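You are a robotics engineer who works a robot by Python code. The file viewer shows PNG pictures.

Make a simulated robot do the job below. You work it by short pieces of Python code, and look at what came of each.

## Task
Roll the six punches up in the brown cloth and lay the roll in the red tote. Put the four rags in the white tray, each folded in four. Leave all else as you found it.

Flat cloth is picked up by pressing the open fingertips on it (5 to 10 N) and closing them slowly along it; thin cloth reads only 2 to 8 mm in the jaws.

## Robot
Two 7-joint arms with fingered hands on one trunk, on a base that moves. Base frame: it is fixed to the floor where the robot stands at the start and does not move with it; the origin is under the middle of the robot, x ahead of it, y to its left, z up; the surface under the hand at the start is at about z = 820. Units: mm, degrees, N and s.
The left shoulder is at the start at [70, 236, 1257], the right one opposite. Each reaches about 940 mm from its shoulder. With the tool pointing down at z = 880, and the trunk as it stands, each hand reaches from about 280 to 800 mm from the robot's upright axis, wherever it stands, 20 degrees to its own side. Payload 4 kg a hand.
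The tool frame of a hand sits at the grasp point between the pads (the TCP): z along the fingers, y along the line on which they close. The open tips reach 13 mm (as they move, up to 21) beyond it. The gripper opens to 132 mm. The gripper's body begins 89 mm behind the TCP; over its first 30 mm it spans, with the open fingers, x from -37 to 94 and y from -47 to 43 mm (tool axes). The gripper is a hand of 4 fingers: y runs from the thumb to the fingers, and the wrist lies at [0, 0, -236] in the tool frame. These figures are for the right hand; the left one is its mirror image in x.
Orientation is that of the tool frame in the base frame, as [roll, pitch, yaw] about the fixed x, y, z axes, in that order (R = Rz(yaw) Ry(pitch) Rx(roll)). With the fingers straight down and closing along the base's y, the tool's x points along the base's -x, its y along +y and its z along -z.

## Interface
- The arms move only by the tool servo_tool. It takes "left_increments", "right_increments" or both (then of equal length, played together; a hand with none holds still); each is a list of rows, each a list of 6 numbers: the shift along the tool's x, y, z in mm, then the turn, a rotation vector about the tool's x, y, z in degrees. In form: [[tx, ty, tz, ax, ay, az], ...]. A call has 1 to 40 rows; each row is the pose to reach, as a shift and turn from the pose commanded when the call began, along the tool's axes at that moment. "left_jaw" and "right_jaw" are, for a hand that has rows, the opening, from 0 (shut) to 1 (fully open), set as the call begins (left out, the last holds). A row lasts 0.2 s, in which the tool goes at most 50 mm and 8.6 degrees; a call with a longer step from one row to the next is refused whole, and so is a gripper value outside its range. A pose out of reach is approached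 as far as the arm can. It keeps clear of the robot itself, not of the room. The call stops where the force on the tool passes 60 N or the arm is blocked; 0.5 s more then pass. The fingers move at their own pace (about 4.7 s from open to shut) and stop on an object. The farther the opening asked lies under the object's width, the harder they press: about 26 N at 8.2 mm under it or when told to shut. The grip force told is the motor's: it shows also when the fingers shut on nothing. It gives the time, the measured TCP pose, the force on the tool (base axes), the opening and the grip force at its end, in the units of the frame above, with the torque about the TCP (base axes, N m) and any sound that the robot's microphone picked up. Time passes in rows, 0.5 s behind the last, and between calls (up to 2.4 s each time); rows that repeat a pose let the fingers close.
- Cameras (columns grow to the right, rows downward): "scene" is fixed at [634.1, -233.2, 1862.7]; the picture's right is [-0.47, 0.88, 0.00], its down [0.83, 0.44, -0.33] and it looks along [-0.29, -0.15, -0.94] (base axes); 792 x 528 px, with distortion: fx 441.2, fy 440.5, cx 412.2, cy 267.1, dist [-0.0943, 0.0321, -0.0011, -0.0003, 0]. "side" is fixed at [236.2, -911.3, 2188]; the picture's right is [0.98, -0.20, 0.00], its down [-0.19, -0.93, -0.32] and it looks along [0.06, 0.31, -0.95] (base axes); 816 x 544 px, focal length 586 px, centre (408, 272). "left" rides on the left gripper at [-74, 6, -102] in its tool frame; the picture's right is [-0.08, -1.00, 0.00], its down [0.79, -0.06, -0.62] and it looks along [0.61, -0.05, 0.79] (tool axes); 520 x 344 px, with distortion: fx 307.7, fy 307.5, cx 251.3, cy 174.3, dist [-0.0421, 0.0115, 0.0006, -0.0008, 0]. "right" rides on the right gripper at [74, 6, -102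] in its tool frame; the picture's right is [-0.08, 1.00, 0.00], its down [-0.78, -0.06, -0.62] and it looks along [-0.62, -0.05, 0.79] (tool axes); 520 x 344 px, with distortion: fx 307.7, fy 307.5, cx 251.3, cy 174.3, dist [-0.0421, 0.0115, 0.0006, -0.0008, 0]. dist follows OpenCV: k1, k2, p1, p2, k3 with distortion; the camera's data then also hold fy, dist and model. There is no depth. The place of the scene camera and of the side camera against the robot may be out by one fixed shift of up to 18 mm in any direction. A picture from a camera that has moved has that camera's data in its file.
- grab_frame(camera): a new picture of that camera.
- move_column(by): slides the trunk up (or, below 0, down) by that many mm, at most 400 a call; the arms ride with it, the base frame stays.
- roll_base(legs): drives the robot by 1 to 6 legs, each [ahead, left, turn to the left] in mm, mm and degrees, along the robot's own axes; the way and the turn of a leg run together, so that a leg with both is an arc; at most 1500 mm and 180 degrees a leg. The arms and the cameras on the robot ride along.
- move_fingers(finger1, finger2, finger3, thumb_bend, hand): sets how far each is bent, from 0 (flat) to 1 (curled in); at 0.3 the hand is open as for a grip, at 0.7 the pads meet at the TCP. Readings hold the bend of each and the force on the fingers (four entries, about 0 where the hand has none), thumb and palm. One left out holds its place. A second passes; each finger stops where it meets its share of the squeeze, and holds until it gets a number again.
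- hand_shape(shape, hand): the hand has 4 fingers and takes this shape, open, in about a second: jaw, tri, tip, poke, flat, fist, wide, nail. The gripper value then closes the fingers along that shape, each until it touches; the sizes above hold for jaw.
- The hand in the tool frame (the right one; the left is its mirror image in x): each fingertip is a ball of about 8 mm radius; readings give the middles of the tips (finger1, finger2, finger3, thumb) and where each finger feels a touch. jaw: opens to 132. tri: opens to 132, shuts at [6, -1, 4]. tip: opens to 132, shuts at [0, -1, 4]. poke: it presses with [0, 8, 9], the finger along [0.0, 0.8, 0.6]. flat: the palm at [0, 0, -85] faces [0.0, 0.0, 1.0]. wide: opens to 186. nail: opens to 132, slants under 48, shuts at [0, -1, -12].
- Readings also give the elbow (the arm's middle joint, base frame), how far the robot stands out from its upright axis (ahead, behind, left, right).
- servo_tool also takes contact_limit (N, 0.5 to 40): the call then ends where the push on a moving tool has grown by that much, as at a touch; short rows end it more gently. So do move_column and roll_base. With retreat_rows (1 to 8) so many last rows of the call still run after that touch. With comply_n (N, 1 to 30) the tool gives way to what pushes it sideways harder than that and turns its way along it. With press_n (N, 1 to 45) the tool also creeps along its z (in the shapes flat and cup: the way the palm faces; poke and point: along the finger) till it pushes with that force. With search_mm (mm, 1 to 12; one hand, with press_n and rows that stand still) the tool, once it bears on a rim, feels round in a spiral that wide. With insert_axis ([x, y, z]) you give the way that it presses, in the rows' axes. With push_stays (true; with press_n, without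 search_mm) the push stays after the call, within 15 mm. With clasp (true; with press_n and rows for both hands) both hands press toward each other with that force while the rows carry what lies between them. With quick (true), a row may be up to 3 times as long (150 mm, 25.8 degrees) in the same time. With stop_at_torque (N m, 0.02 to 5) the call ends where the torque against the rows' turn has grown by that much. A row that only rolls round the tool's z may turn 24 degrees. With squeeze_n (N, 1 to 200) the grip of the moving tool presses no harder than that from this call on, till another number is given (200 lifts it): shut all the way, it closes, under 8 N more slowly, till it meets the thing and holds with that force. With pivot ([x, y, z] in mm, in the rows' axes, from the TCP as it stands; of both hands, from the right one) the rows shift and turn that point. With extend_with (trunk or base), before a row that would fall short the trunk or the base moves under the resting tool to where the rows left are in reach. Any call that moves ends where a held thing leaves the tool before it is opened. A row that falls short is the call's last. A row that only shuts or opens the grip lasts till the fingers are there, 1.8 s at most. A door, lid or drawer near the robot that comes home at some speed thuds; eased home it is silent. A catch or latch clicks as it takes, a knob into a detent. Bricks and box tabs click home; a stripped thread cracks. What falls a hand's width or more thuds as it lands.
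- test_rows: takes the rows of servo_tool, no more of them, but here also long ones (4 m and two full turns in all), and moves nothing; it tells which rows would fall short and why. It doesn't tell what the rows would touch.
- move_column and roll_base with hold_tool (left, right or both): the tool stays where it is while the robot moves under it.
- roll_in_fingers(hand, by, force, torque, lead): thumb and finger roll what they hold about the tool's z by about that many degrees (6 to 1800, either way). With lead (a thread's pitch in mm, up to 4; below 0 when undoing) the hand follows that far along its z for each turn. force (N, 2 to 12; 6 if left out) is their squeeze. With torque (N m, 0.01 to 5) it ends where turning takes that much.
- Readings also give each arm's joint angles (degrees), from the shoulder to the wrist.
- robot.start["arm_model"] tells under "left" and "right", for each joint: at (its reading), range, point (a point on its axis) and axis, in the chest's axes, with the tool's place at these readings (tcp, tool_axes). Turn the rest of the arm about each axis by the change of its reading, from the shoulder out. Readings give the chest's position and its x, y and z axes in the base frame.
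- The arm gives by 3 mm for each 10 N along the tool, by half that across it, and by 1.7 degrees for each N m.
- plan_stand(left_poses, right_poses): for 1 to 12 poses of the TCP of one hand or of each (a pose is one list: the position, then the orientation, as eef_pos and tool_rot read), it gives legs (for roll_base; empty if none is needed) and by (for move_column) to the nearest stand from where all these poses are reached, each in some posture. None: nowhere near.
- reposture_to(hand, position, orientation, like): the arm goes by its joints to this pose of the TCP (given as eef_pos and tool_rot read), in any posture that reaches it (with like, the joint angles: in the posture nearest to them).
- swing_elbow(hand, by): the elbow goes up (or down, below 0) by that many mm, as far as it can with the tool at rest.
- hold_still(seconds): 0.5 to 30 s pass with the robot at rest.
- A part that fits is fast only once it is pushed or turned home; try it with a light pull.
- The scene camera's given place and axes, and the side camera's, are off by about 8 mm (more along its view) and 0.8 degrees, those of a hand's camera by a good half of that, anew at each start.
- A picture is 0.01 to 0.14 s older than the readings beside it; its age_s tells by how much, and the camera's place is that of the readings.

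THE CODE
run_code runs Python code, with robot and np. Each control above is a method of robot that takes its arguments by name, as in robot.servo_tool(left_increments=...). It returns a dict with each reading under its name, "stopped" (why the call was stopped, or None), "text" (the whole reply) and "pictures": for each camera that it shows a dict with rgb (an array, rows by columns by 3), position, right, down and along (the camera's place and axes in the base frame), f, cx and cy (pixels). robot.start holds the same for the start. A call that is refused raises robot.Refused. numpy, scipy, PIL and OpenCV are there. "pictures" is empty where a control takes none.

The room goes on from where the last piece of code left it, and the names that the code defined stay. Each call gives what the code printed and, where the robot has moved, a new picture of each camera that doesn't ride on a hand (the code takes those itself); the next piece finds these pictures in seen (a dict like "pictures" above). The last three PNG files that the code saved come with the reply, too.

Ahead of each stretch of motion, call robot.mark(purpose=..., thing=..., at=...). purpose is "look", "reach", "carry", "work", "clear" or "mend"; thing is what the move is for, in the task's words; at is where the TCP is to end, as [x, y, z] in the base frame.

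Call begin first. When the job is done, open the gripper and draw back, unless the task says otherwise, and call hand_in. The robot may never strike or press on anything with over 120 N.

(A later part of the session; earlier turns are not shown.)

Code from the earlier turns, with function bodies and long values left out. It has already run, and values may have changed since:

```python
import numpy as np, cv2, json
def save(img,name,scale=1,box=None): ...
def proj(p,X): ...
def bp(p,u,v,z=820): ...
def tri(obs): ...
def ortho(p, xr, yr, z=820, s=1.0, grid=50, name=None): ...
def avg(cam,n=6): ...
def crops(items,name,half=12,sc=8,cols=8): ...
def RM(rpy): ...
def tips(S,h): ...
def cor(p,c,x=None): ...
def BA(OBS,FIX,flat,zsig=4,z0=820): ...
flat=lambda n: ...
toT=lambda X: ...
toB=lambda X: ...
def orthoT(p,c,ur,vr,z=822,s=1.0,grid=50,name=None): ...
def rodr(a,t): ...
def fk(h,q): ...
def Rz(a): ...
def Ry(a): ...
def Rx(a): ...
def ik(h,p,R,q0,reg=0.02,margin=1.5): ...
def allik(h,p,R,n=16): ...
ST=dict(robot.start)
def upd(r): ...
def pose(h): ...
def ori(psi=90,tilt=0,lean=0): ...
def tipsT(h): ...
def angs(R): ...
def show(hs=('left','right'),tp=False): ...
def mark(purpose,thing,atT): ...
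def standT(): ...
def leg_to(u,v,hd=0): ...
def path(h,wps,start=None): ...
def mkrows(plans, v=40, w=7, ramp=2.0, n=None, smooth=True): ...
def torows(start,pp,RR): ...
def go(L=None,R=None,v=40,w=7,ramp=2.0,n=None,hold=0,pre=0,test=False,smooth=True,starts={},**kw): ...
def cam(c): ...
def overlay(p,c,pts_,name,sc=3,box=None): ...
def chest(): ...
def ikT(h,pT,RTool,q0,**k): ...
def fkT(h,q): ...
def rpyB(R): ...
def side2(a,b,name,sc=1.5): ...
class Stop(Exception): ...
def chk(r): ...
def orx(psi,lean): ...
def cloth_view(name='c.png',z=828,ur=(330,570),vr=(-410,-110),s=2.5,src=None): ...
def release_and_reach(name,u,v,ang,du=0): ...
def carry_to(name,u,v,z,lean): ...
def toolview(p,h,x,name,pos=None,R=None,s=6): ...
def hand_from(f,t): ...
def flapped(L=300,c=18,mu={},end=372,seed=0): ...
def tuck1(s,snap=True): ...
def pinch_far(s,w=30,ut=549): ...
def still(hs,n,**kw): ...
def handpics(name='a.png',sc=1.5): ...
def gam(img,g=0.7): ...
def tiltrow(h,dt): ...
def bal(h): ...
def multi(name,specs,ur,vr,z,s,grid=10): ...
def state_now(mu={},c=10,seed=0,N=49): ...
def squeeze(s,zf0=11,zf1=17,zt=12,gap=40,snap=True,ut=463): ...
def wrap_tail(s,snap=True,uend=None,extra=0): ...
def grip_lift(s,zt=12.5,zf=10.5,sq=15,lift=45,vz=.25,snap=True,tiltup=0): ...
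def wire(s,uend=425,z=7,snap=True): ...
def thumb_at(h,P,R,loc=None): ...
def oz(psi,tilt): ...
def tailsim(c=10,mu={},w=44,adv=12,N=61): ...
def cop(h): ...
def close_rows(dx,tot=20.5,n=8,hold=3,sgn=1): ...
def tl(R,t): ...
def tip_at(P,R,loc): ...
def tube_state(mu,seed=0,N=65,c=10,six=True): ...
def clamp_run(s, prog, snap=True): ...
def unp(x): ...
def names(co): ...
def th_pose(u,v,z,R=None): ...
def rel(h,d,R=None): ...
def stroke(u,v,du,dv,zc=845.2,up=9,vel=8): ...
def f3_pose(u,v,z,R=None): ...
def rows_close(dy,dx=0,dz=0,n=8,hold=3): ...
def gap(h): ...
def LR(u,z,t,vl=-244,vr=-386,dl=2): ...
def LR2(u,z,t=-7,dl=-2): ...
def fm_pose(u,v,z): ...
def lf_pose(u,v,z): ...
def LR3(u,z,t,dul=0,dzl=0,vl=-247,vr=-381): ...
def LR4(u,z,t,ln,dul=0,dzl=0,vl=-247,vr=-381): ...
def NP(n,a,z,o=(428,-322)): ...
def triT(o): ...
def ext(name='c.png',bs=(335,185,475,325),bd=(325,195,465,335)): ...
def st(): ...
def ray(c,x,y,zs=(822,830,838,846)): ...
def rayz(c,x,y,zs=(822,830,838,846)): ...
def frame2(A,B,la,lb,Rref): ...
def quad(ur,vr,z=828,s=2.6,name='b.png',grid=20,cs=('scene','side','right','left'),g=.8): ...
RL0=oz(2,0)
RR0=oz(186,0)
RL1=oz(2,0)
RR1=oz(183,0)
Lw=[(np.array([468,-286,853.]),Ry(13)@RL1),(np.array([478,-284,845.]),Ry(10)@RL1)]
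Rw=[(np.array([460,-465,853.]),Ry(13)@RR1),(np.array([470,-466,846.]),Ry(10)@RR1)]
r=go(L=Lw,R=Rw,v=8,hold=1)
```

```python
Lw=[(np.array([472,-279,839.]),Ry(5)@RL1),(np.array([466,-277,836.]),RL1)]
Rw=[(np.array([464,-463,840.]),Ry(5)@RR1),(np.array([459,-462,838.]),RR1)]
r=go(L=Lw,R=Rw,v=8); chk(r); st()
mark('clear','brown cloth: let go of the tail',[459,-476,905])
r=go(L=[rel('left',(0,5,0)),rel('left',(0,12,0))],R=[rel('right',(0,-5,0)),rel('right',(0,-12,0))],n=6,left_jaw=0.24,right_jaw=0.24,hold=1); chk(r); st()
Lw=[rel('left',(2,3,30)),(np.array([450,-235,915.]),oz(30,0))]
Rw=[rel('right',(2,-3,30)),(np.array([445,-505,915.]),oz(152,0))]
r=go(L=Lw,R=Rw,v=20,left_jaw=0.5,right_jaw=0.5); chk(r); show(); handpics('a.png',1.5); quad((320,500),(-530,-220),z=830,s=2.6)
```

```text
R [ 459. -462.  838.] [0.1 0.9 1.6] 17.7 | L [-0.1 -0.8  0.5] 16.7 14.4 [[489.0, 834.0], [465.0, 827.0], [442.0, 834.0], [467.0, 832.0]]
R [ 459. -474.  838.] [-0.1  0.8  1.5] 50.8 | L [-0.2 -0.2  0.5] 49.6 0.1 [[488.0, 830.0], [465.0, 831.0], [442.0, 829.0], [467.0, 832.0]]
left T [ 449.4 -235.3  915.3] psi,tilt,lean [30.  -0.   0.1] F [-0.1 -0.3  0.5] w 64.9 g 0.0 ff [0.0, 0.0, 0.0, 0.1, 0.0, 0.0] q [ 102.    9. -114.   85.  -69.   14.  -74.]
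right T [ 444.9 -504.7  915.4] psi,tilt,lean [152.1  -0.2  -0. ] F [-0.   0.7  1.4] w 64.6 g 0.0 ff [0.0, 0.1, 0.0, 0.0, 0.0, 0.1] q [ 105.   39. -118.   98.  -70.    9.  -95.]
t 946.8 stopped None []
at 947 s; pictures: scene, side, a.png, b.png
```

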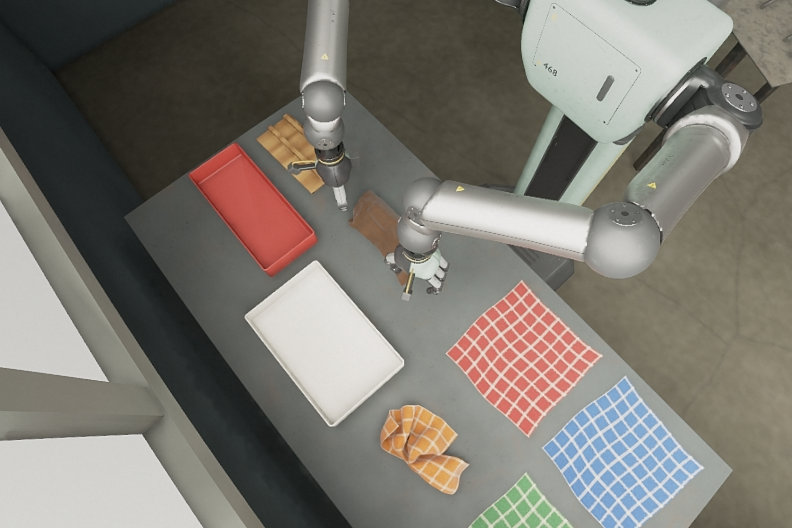

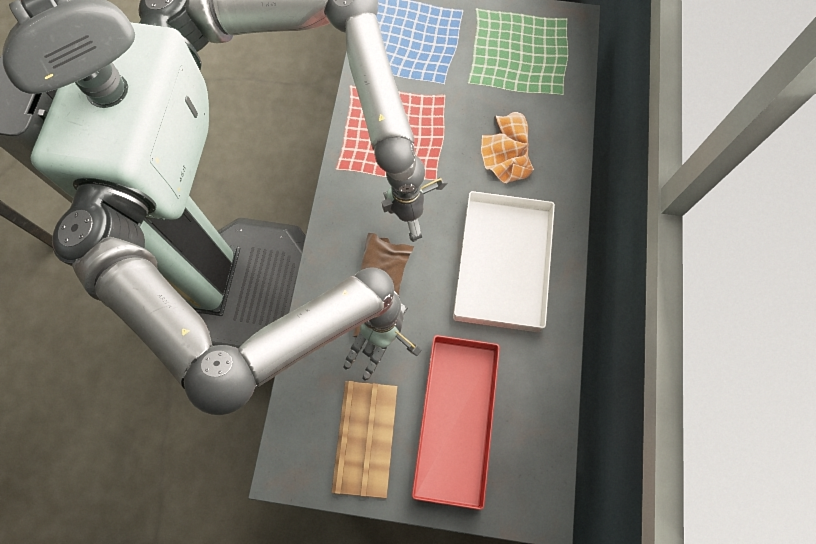

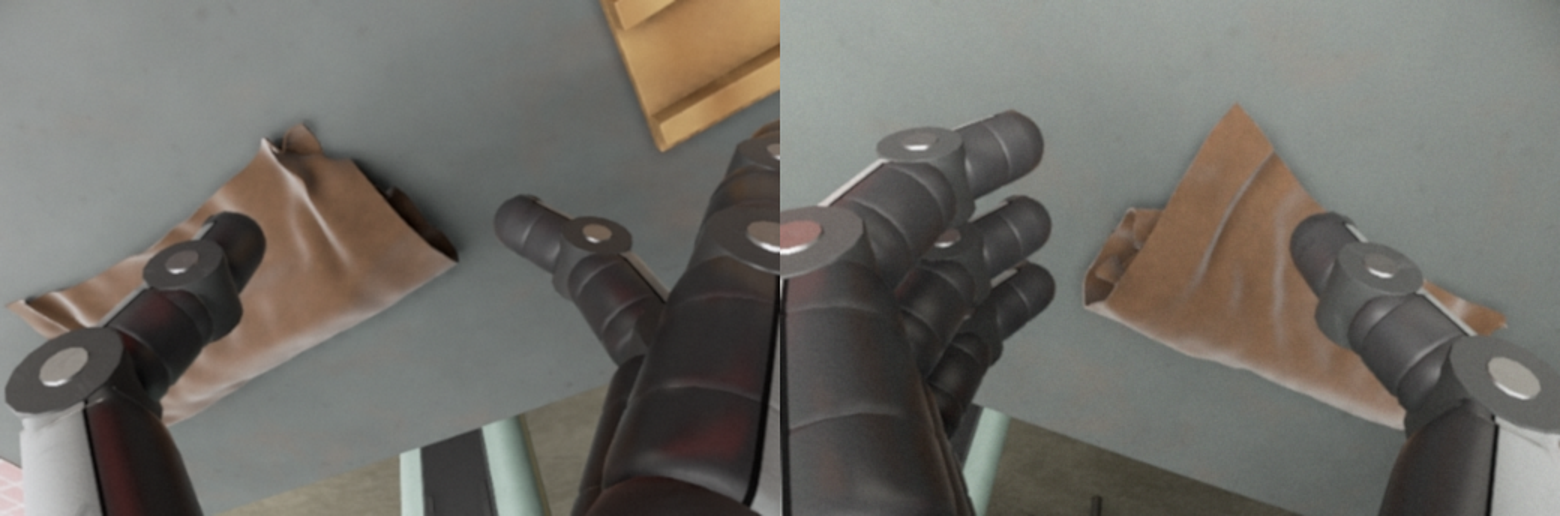

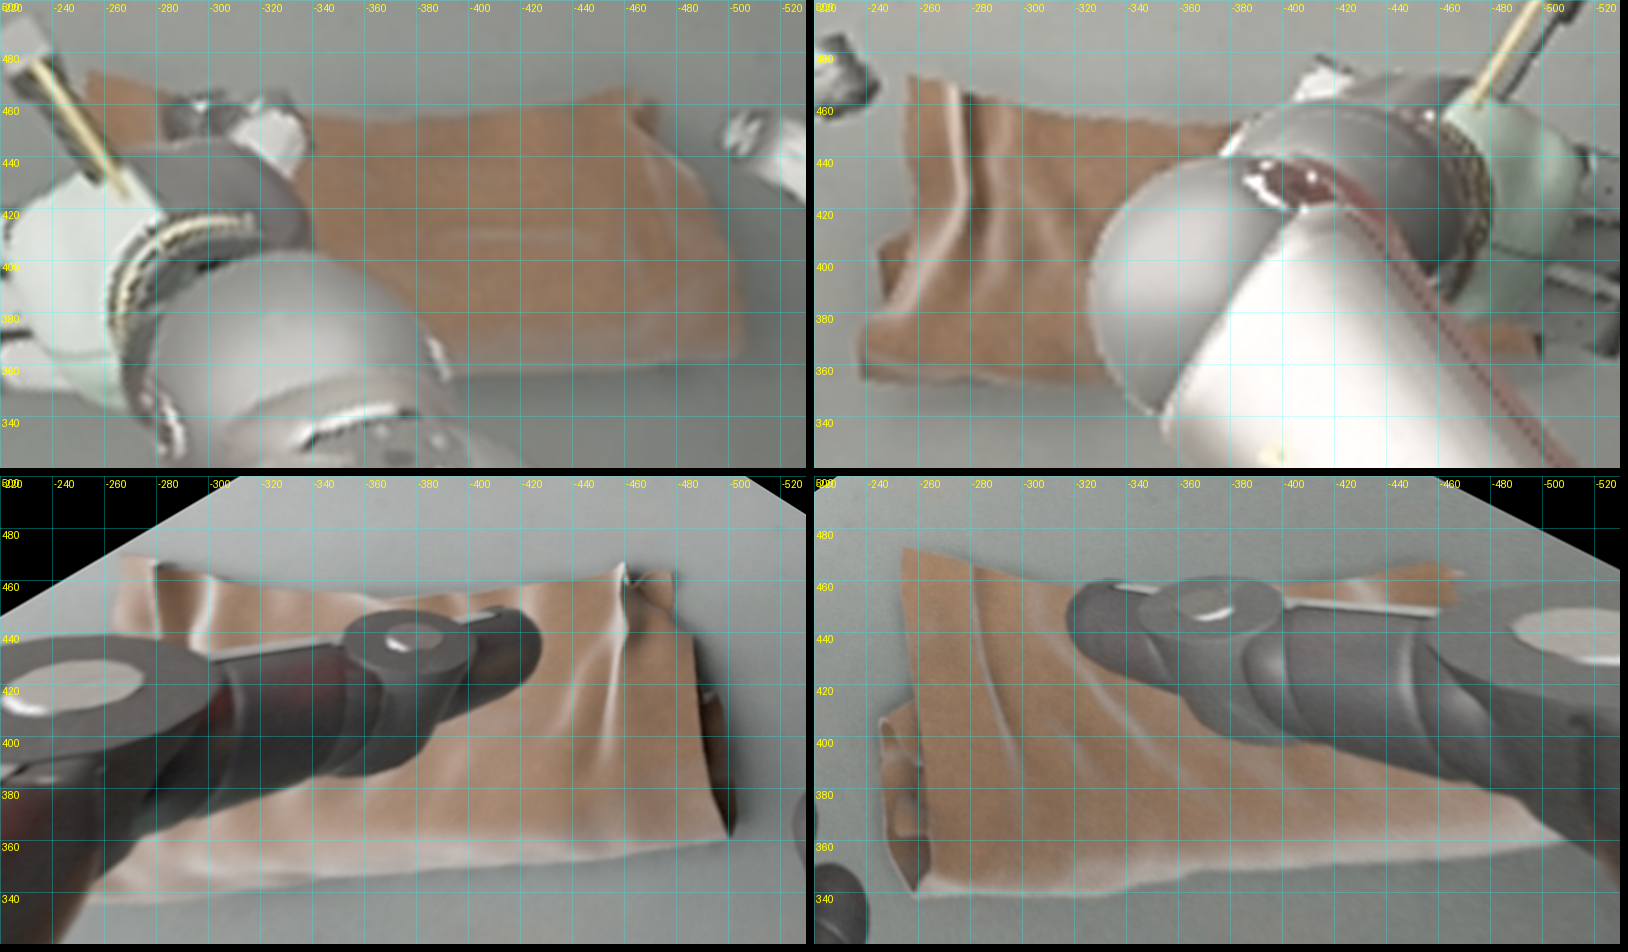

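```python
mark('reach','the roll: both ends',[389,-477,836])
upd(robot.hand_shape(shape='tip',hand='left'))
RE=oz(92,0)
Lw=[(np.array([415,-245,912.]),oz(65,0)),(np.array([387,-264,880.]),RE)]
Rw=[(np.array([412,-492,912.]),oz(118,0)),(np.array([390,-478,880.]),RE)]
r=go(L=Lw,R=Rw,v=20,w=7,left_jaw=0.54,right_jaw=0.54,hold=1); chk(r); show(tp=True); handpics('a.png',1.5); quad((320,500),(-530,-220),z=830,s=2.6)
```

```text
left T [ 387.4 -263.4  880. ] psi,tilt,lean [92.1  0.   0.4] F [-0.1 -0.1  0.4] w 71.4 g 0.0 ff [0.1, 0.0, 0.1, 0.1, 0.0, 0.0] q [  97.    8. -111.   94.  -70.    6.   -2.]
   tips [[-23.5, 101.0, -11.4], [-0.5, 43.2, 5.1], [22.7, 99.1, -9.1], [-0.8, -46.3, 3.3]] bend [0.01, 0.49, 0.03, 0.48] T [[285.6, -243.7, 891.6], [344.2, -264.5, 874.9], [289.2, -289.8, 888.9], [433.7, -260.9, 876.7]]
right T [ 389.7 -478.3  880.1] psi,tilt,lean [91.8  0.4  0.1] F [-0.1  0.6  1.6] w 69.4 g 0.0 ff [0.0, 0.0, 0.0, 0.1, 0.0, 0.0] q [ 100.   41. -116.  108.  -70.    2.  -26.]
   tips [[23.1, 96.1, -6.6], [0.2, 43.0, 4.4], [-22.9, 102.6, -11.6], [0.0, -45.1, 3.1]] bend [0.07, 0.49, 0.01, 0.49] T [[294.5, -504.4, 887.3], [346.7, -479.8, 876.0], [286.6, -458.6, 892.5], [434.8, -476.8, 876.7]]
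t 950.3 stopped None []
at 950 s; pictures: scene, side, a.png, b.png
```

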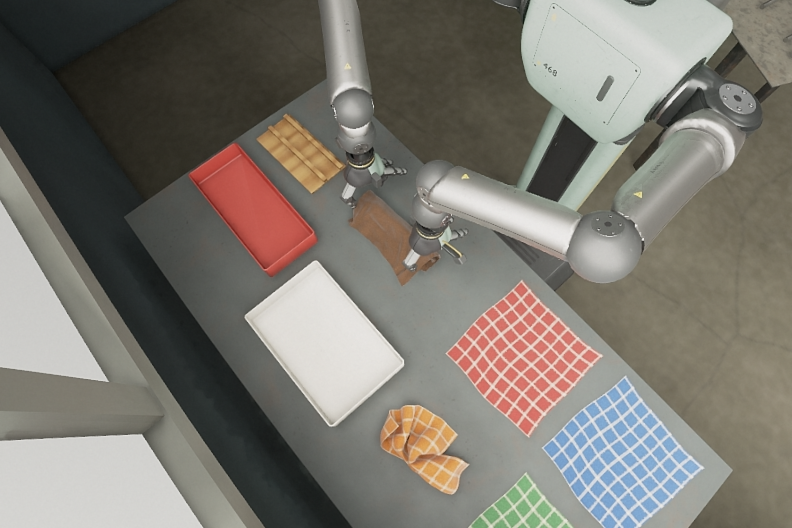

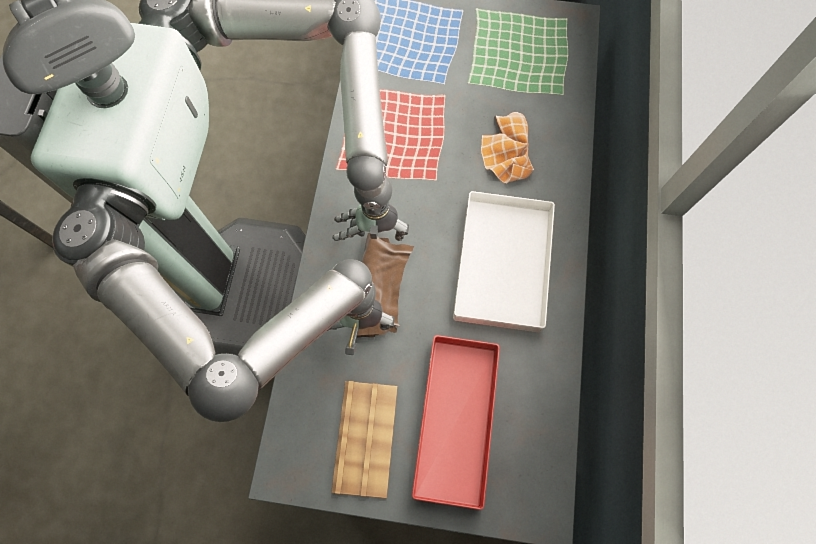

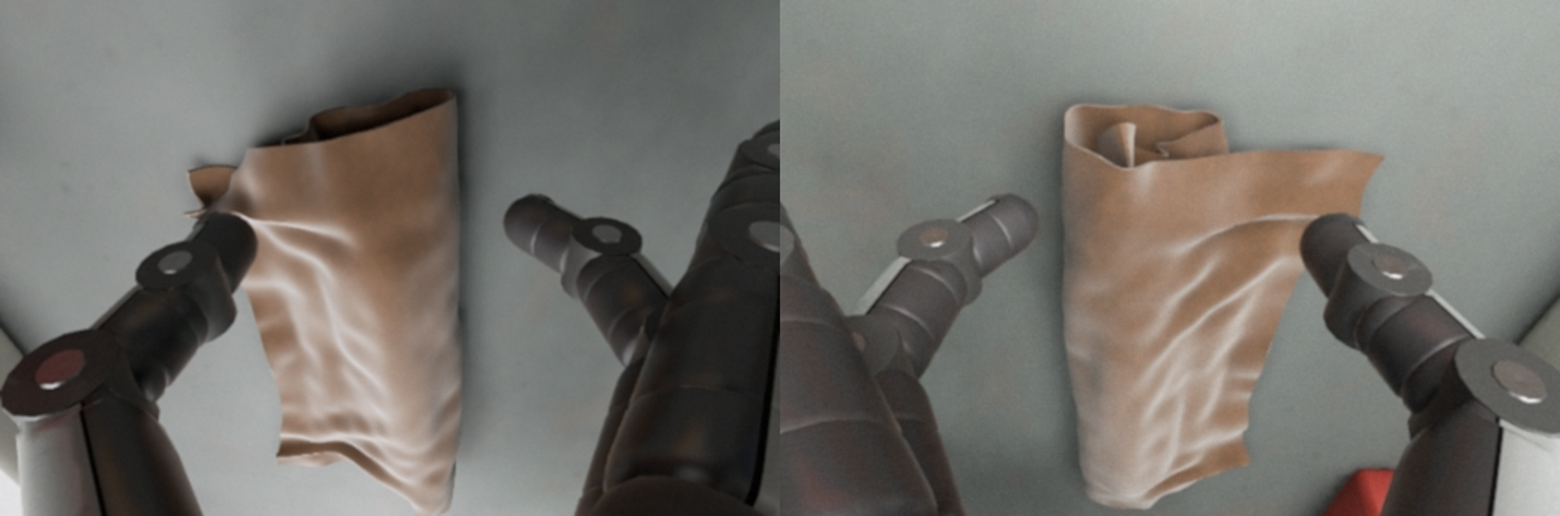

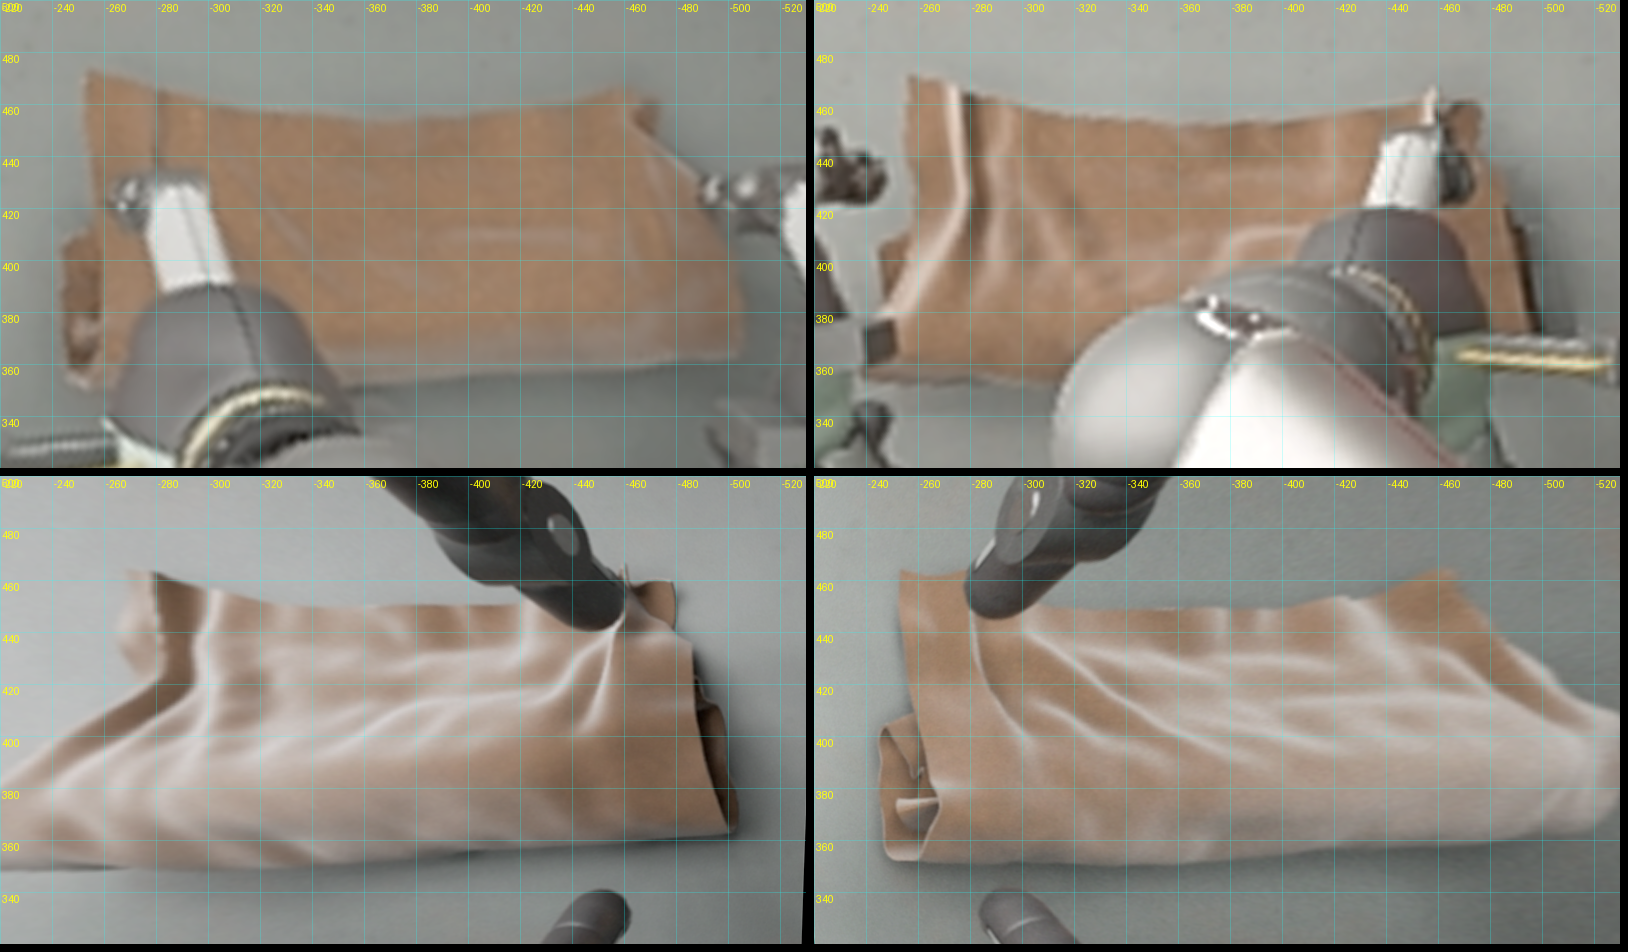

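```python
Lw=[(np.array([383,-267,858.]),RE),(np.array([382,-267,835.]),RE)]
Rw=[(np.array([389,-476,858.]),RE),(np.array([388.5,-476,837.]),RE)]
r=go(L=Lw,R=Rw,v=10); chk(r); show()
mark('work','the roll: pinch both ends shut',[388,-476,833])
r=still(('left','right'),3,press_n=6); show(tp=True); handpics('a.png',1.5)
```

```text
left T [ 382.3 -267.7  835.6] psi,tilt,lean [92.   0.1 -0.3] F [-0.2 -0.1  0.6] w 71.4 g 0.0 ff [0.0, 0.0, 0.0, 0.0, 0.1, 0.1] q [  92.    7. -113.   91.  -66.    2.   -3.]
right T [ 388.6 -475.1  837.6] psi,tilt,lean [91.9  0.1 -0.2] F [-0.1  0.6  1.5] w 69.4 g 0.1 ff [0.1, 0.0, 0.1, 0.0, 0.0, 0.1] q [  95.   39. -117.  105.  -66.   -2.  -28.]
t 952.0 stopped None []
left T [ 382.6 -267.5  831.7] psi,tilt,lean [92.   0.3 -0.3] F [-0.3  0.2  5. ] w 71.7 g 0.0 ff [0.0, 4.3, 0.0, 0.0, 0.1, 0.0] q [  92.    6. -114.   91.  -66.    2.   -4.]
   tips [[-23.5, 101.0, -11.4], [-0.1, 44.0, 4.4], [22.7, 99.1, -9.1], [-0.8, -46.3, 3.3]] bend [0.01, 0.48, 0.03, 0.48] T [[280.9, -247.5, 843.5], [338.6, -269.0, 827.5], [284.4, -293.6, 841.4], [428.9, -265.1, 828.2]]
right T [ 388.3 -475.6  834.5] psi,tilt,lean [91.9 -0.  -0.2] F [-0.4  0.6  2.8] w 69.4 g 0.0 ff [0.0, 0.0, 0.1, 0.0, 0.0, 0.1] q [  95.   39. -117.  105.  -66.   -3.  -28.]
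   tips [[23.1, 96.1, -6.6], [0.2, 43.0, 4.4], [-22.9, 102.6, -11.6], [0.0, -45.1, 3.1]] bend [0.07, 0.49, 0.01, 0.49] T [[293.0, -501.9, 841.2], [345.3, -477.2, 830.1], [285.0, -456.1, 846.0], [433.3, -474.1, 831.4]]
t 953.2 stopped None []
at 953 s; pictures: scene, side, a.png
```

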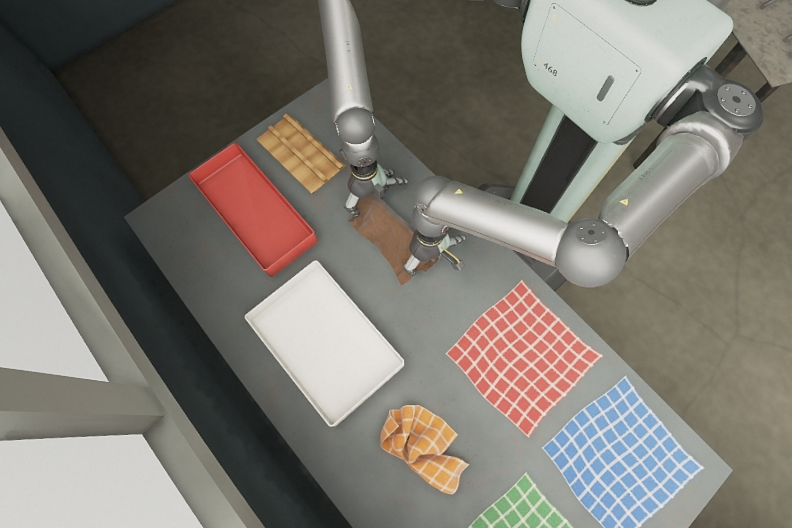

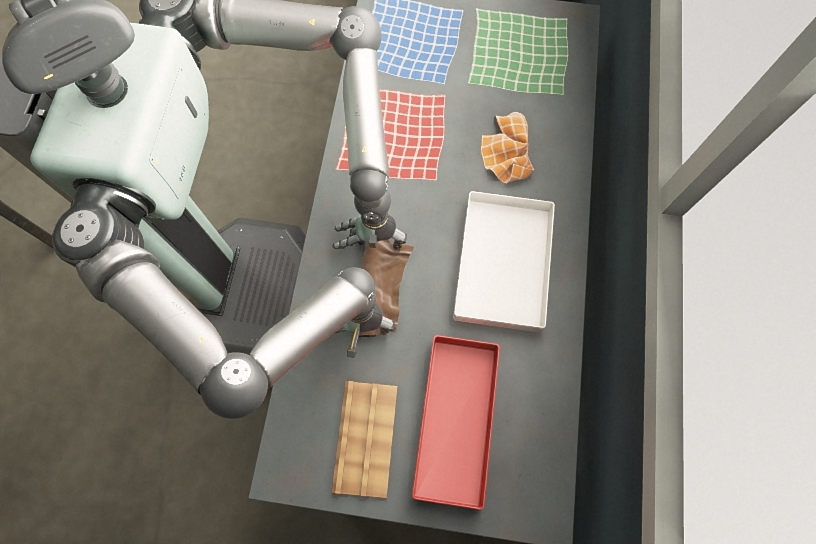

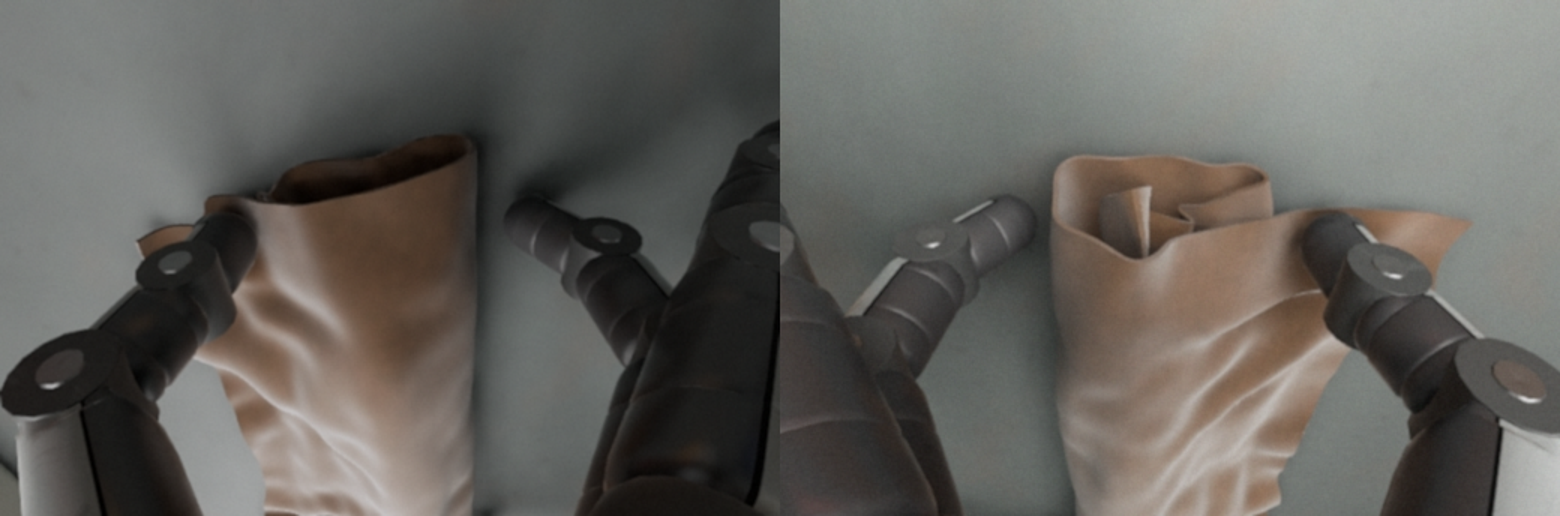

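```python
r=still(('left','right'),16,press_n=6,squeeze_n=14,left_jaw=0,right_jaw=0); chk(r); show(tp=True); st(); handpics('a.png',1.5)
```

```text
left T [ 382.6 -268.3  832.7] psi,tilt,lean [92.1 -0.1 -0.4] F [ 0.2 -0.7  6.3] w 0.7 g 14.3 ff [0.0, 2.4, 0.0, 0.0, 0.0, 0.0] q [  92.    7. -114.   91.  -66.    2.   -3.]
   tips [[-22.9, 77.5, 4.1], [0.8, 9.7, 6.3], [22.4, 84.1, 2.1], [-0.7, -10.1, 3.2]] bend [0.27, 0.69, 0.19, 0.69] T [[304.3, -248.2, 828.3], [372.9, -269.5, 826.4], [299.4, -293.7, 830.6], [392.7, -267.2, 829.5]]
right T [ 388.4 -475.2  835.4] psi,tilt,lean [91.9 -0.  -0.1] F [0.1 1.3 6. ] w 0.0 g 14.2 ff [0.0, 0.1, 0.0, 0.1, 0.1, 0.0] q [  95.   39. -117.  105.  -66.   -3.  -28.]
   tips [[22.7, 77.6, 4.0], [0.0, 7.3, 5.8], [-23.4, 77.9, 3.5], [-0.2, -12.1, 4.2]] bend [0.27, 0.7, 0.27, 0.68] T [[311.6, -500.5, 831.4], [381.1, -475.5, 829.6], [309.8, -454.4, 831.9], [400.5, -474.6, 831.2]]
t 960.6 stopped None []
R [ 388. -475.  835.] [0.1 1.3 6. ] 19.5 | L [ 0.2 -0.7  6.3] 20.1 14.3 [[304.0, 828.0], [373.0, 826.0], [299.0, 831.0], [393.0, 830.0]]
at 961 s; pictures: scene, side, a.png
```

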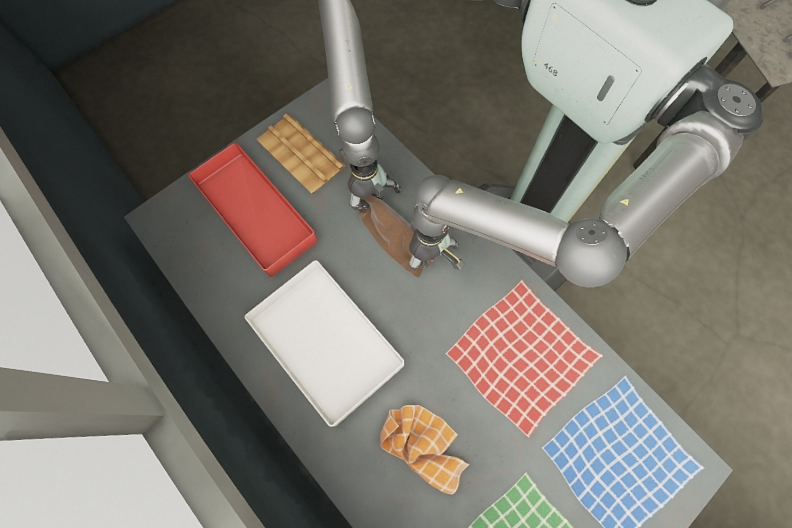

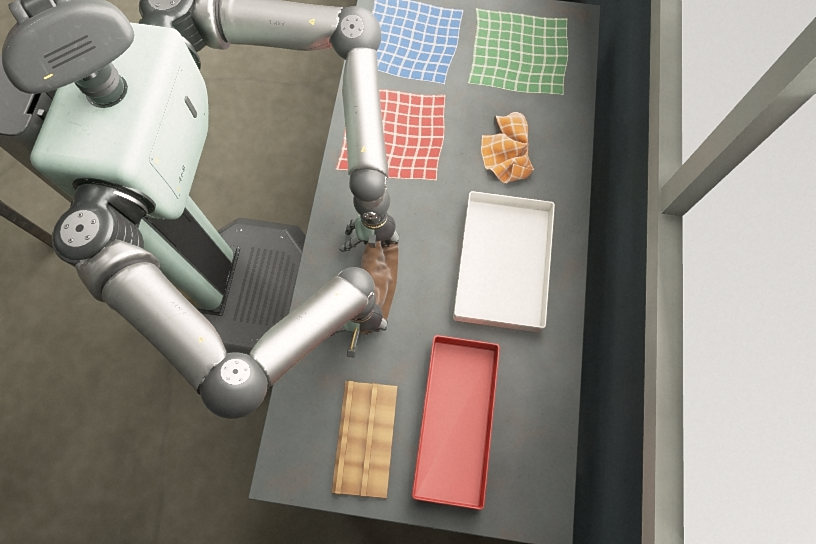

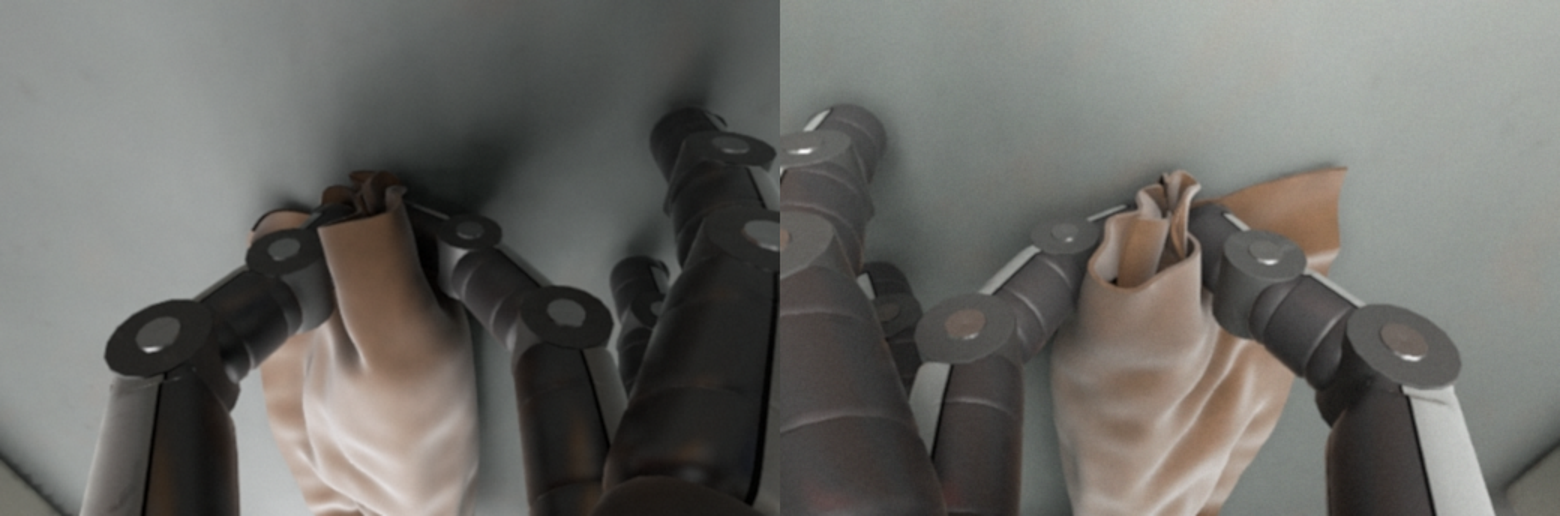

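```python
F0={'left':np.array([-.1,-.1,.5]),'right':np.array([-.1,.6,1.55])}
def ld():
    a=toT(ST['left_force'])-F0['left']; b=toT(ST['right_force'])-F0['right']
    print('L',pose('left')[0].round(0),a.round(1),gap('left'),ST['left_grip_force'],'| R',pose('right')[0].round(0),b.round(1),gap('right'),ST['right_grip_force'],'| sum z',round(a[2]+b[2],1),ST['stopped'])
mark('carry','the roll to the red tote',[640,-750,900])
Lw=[(np.array([383,-269,845.]),RE),(np.array([383,-272,872.]),RE)]
Rw=[(np.array([388,-475,847.]),RE),(np.array([388,-472,872.]),RE)]
r=go(L=Lw,R=Rw,v=5,pre=2,hold=2,squeeze_n=20,left_jaw=0,right_jaw=0); chk(r); ld(); handpics('a.png',1.5)
```

```text
L [ 382. -272.  869.] [-0.1 -2.4 -3.9] 20.1 20.3 | R [ 388. -472.  869.] [ 0.1  2.1 -4.8] 19.5 19.9 | sum z -8.8 None
at 964 s; pictures: scene, side, a.png
```

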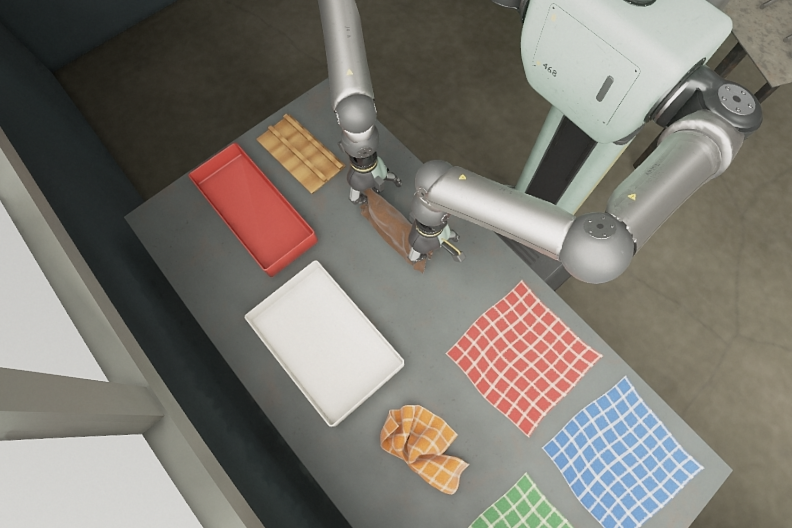

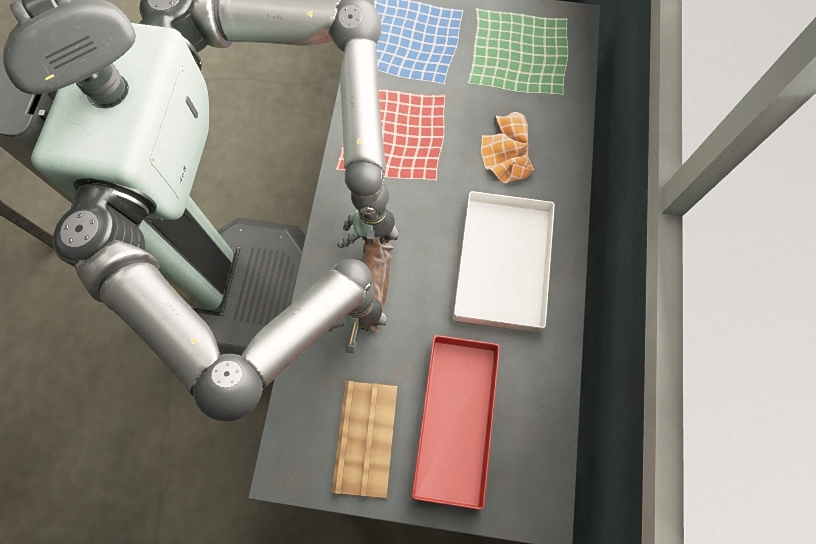

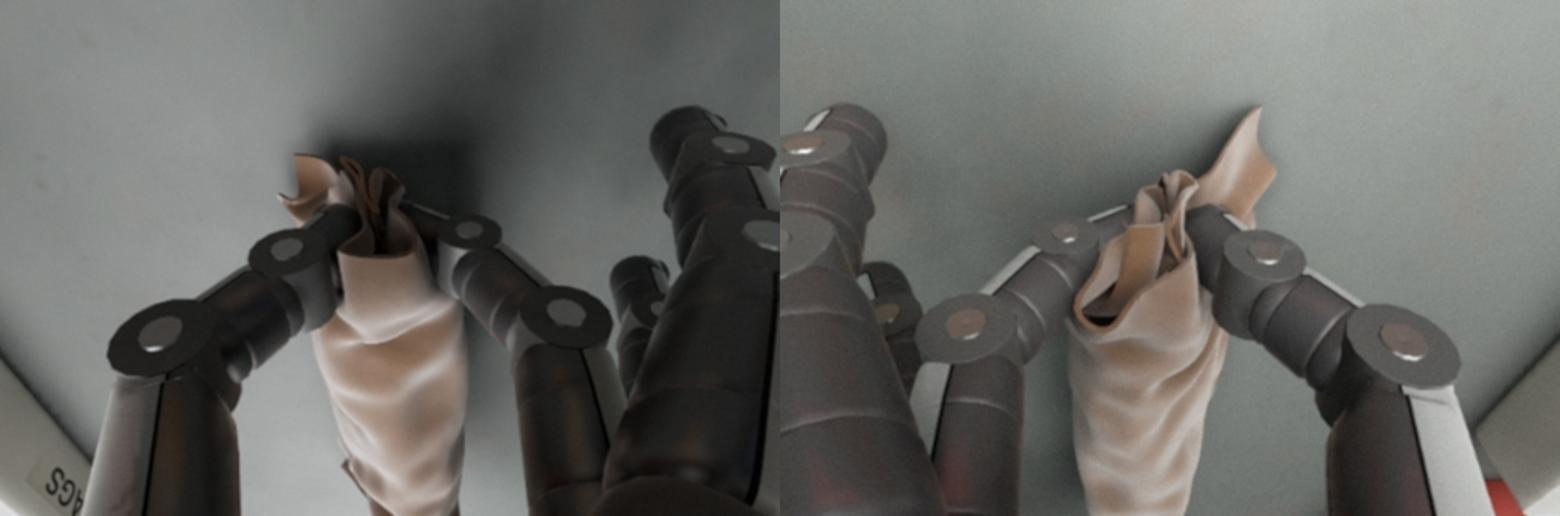

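```python
Lw=[(np.array([386,-272,900.]),RE),(np.array([398,-273,952.]),RE)]
Rw=[(np.array([389,-472,900.]),RE),(np.array([398,-471,952.]),RE)]
r=go(L=Lw,R=Rw,v=12); chk(r); ld()
s=toT(ST['left_force'])[2]+toT(ST['right_force'])[2]-2.05
if s<-7.5:
    leg=leg_to(20,-532,0); print(leg)
    upd(robot.roll_base(legs=[leg])); ld(); print(standT()); 
handpics('a.png',1.5); quad((440,740),(-860,-440),z=880,s=1.9)
```

```text
L [ 399. -274.  953.] [ 0.  -1.7 -4.1] 20.1 20.1 | R [ 398. -471.  953.] [-0.   1.5 -5. ] 19.5 19.9 | sum z -9.0 None
[125.03064017870814, -275.36764322718153, 0.3999999999999986]
L [ 525. -541.  953.] [-0.1 -1.7 -3.8] 20.1 20.1 | R [ 527. -739.  953.] [ 0.1  1.8 -4.6] 18.7 20.4 | sum z -8.4 None
(np.float64(19.795362568879103), np.float64(-529.3917959515113), np.float64(0.3000000000000007))
at 991 s; pictures: scene, side, a.png, b.png
```

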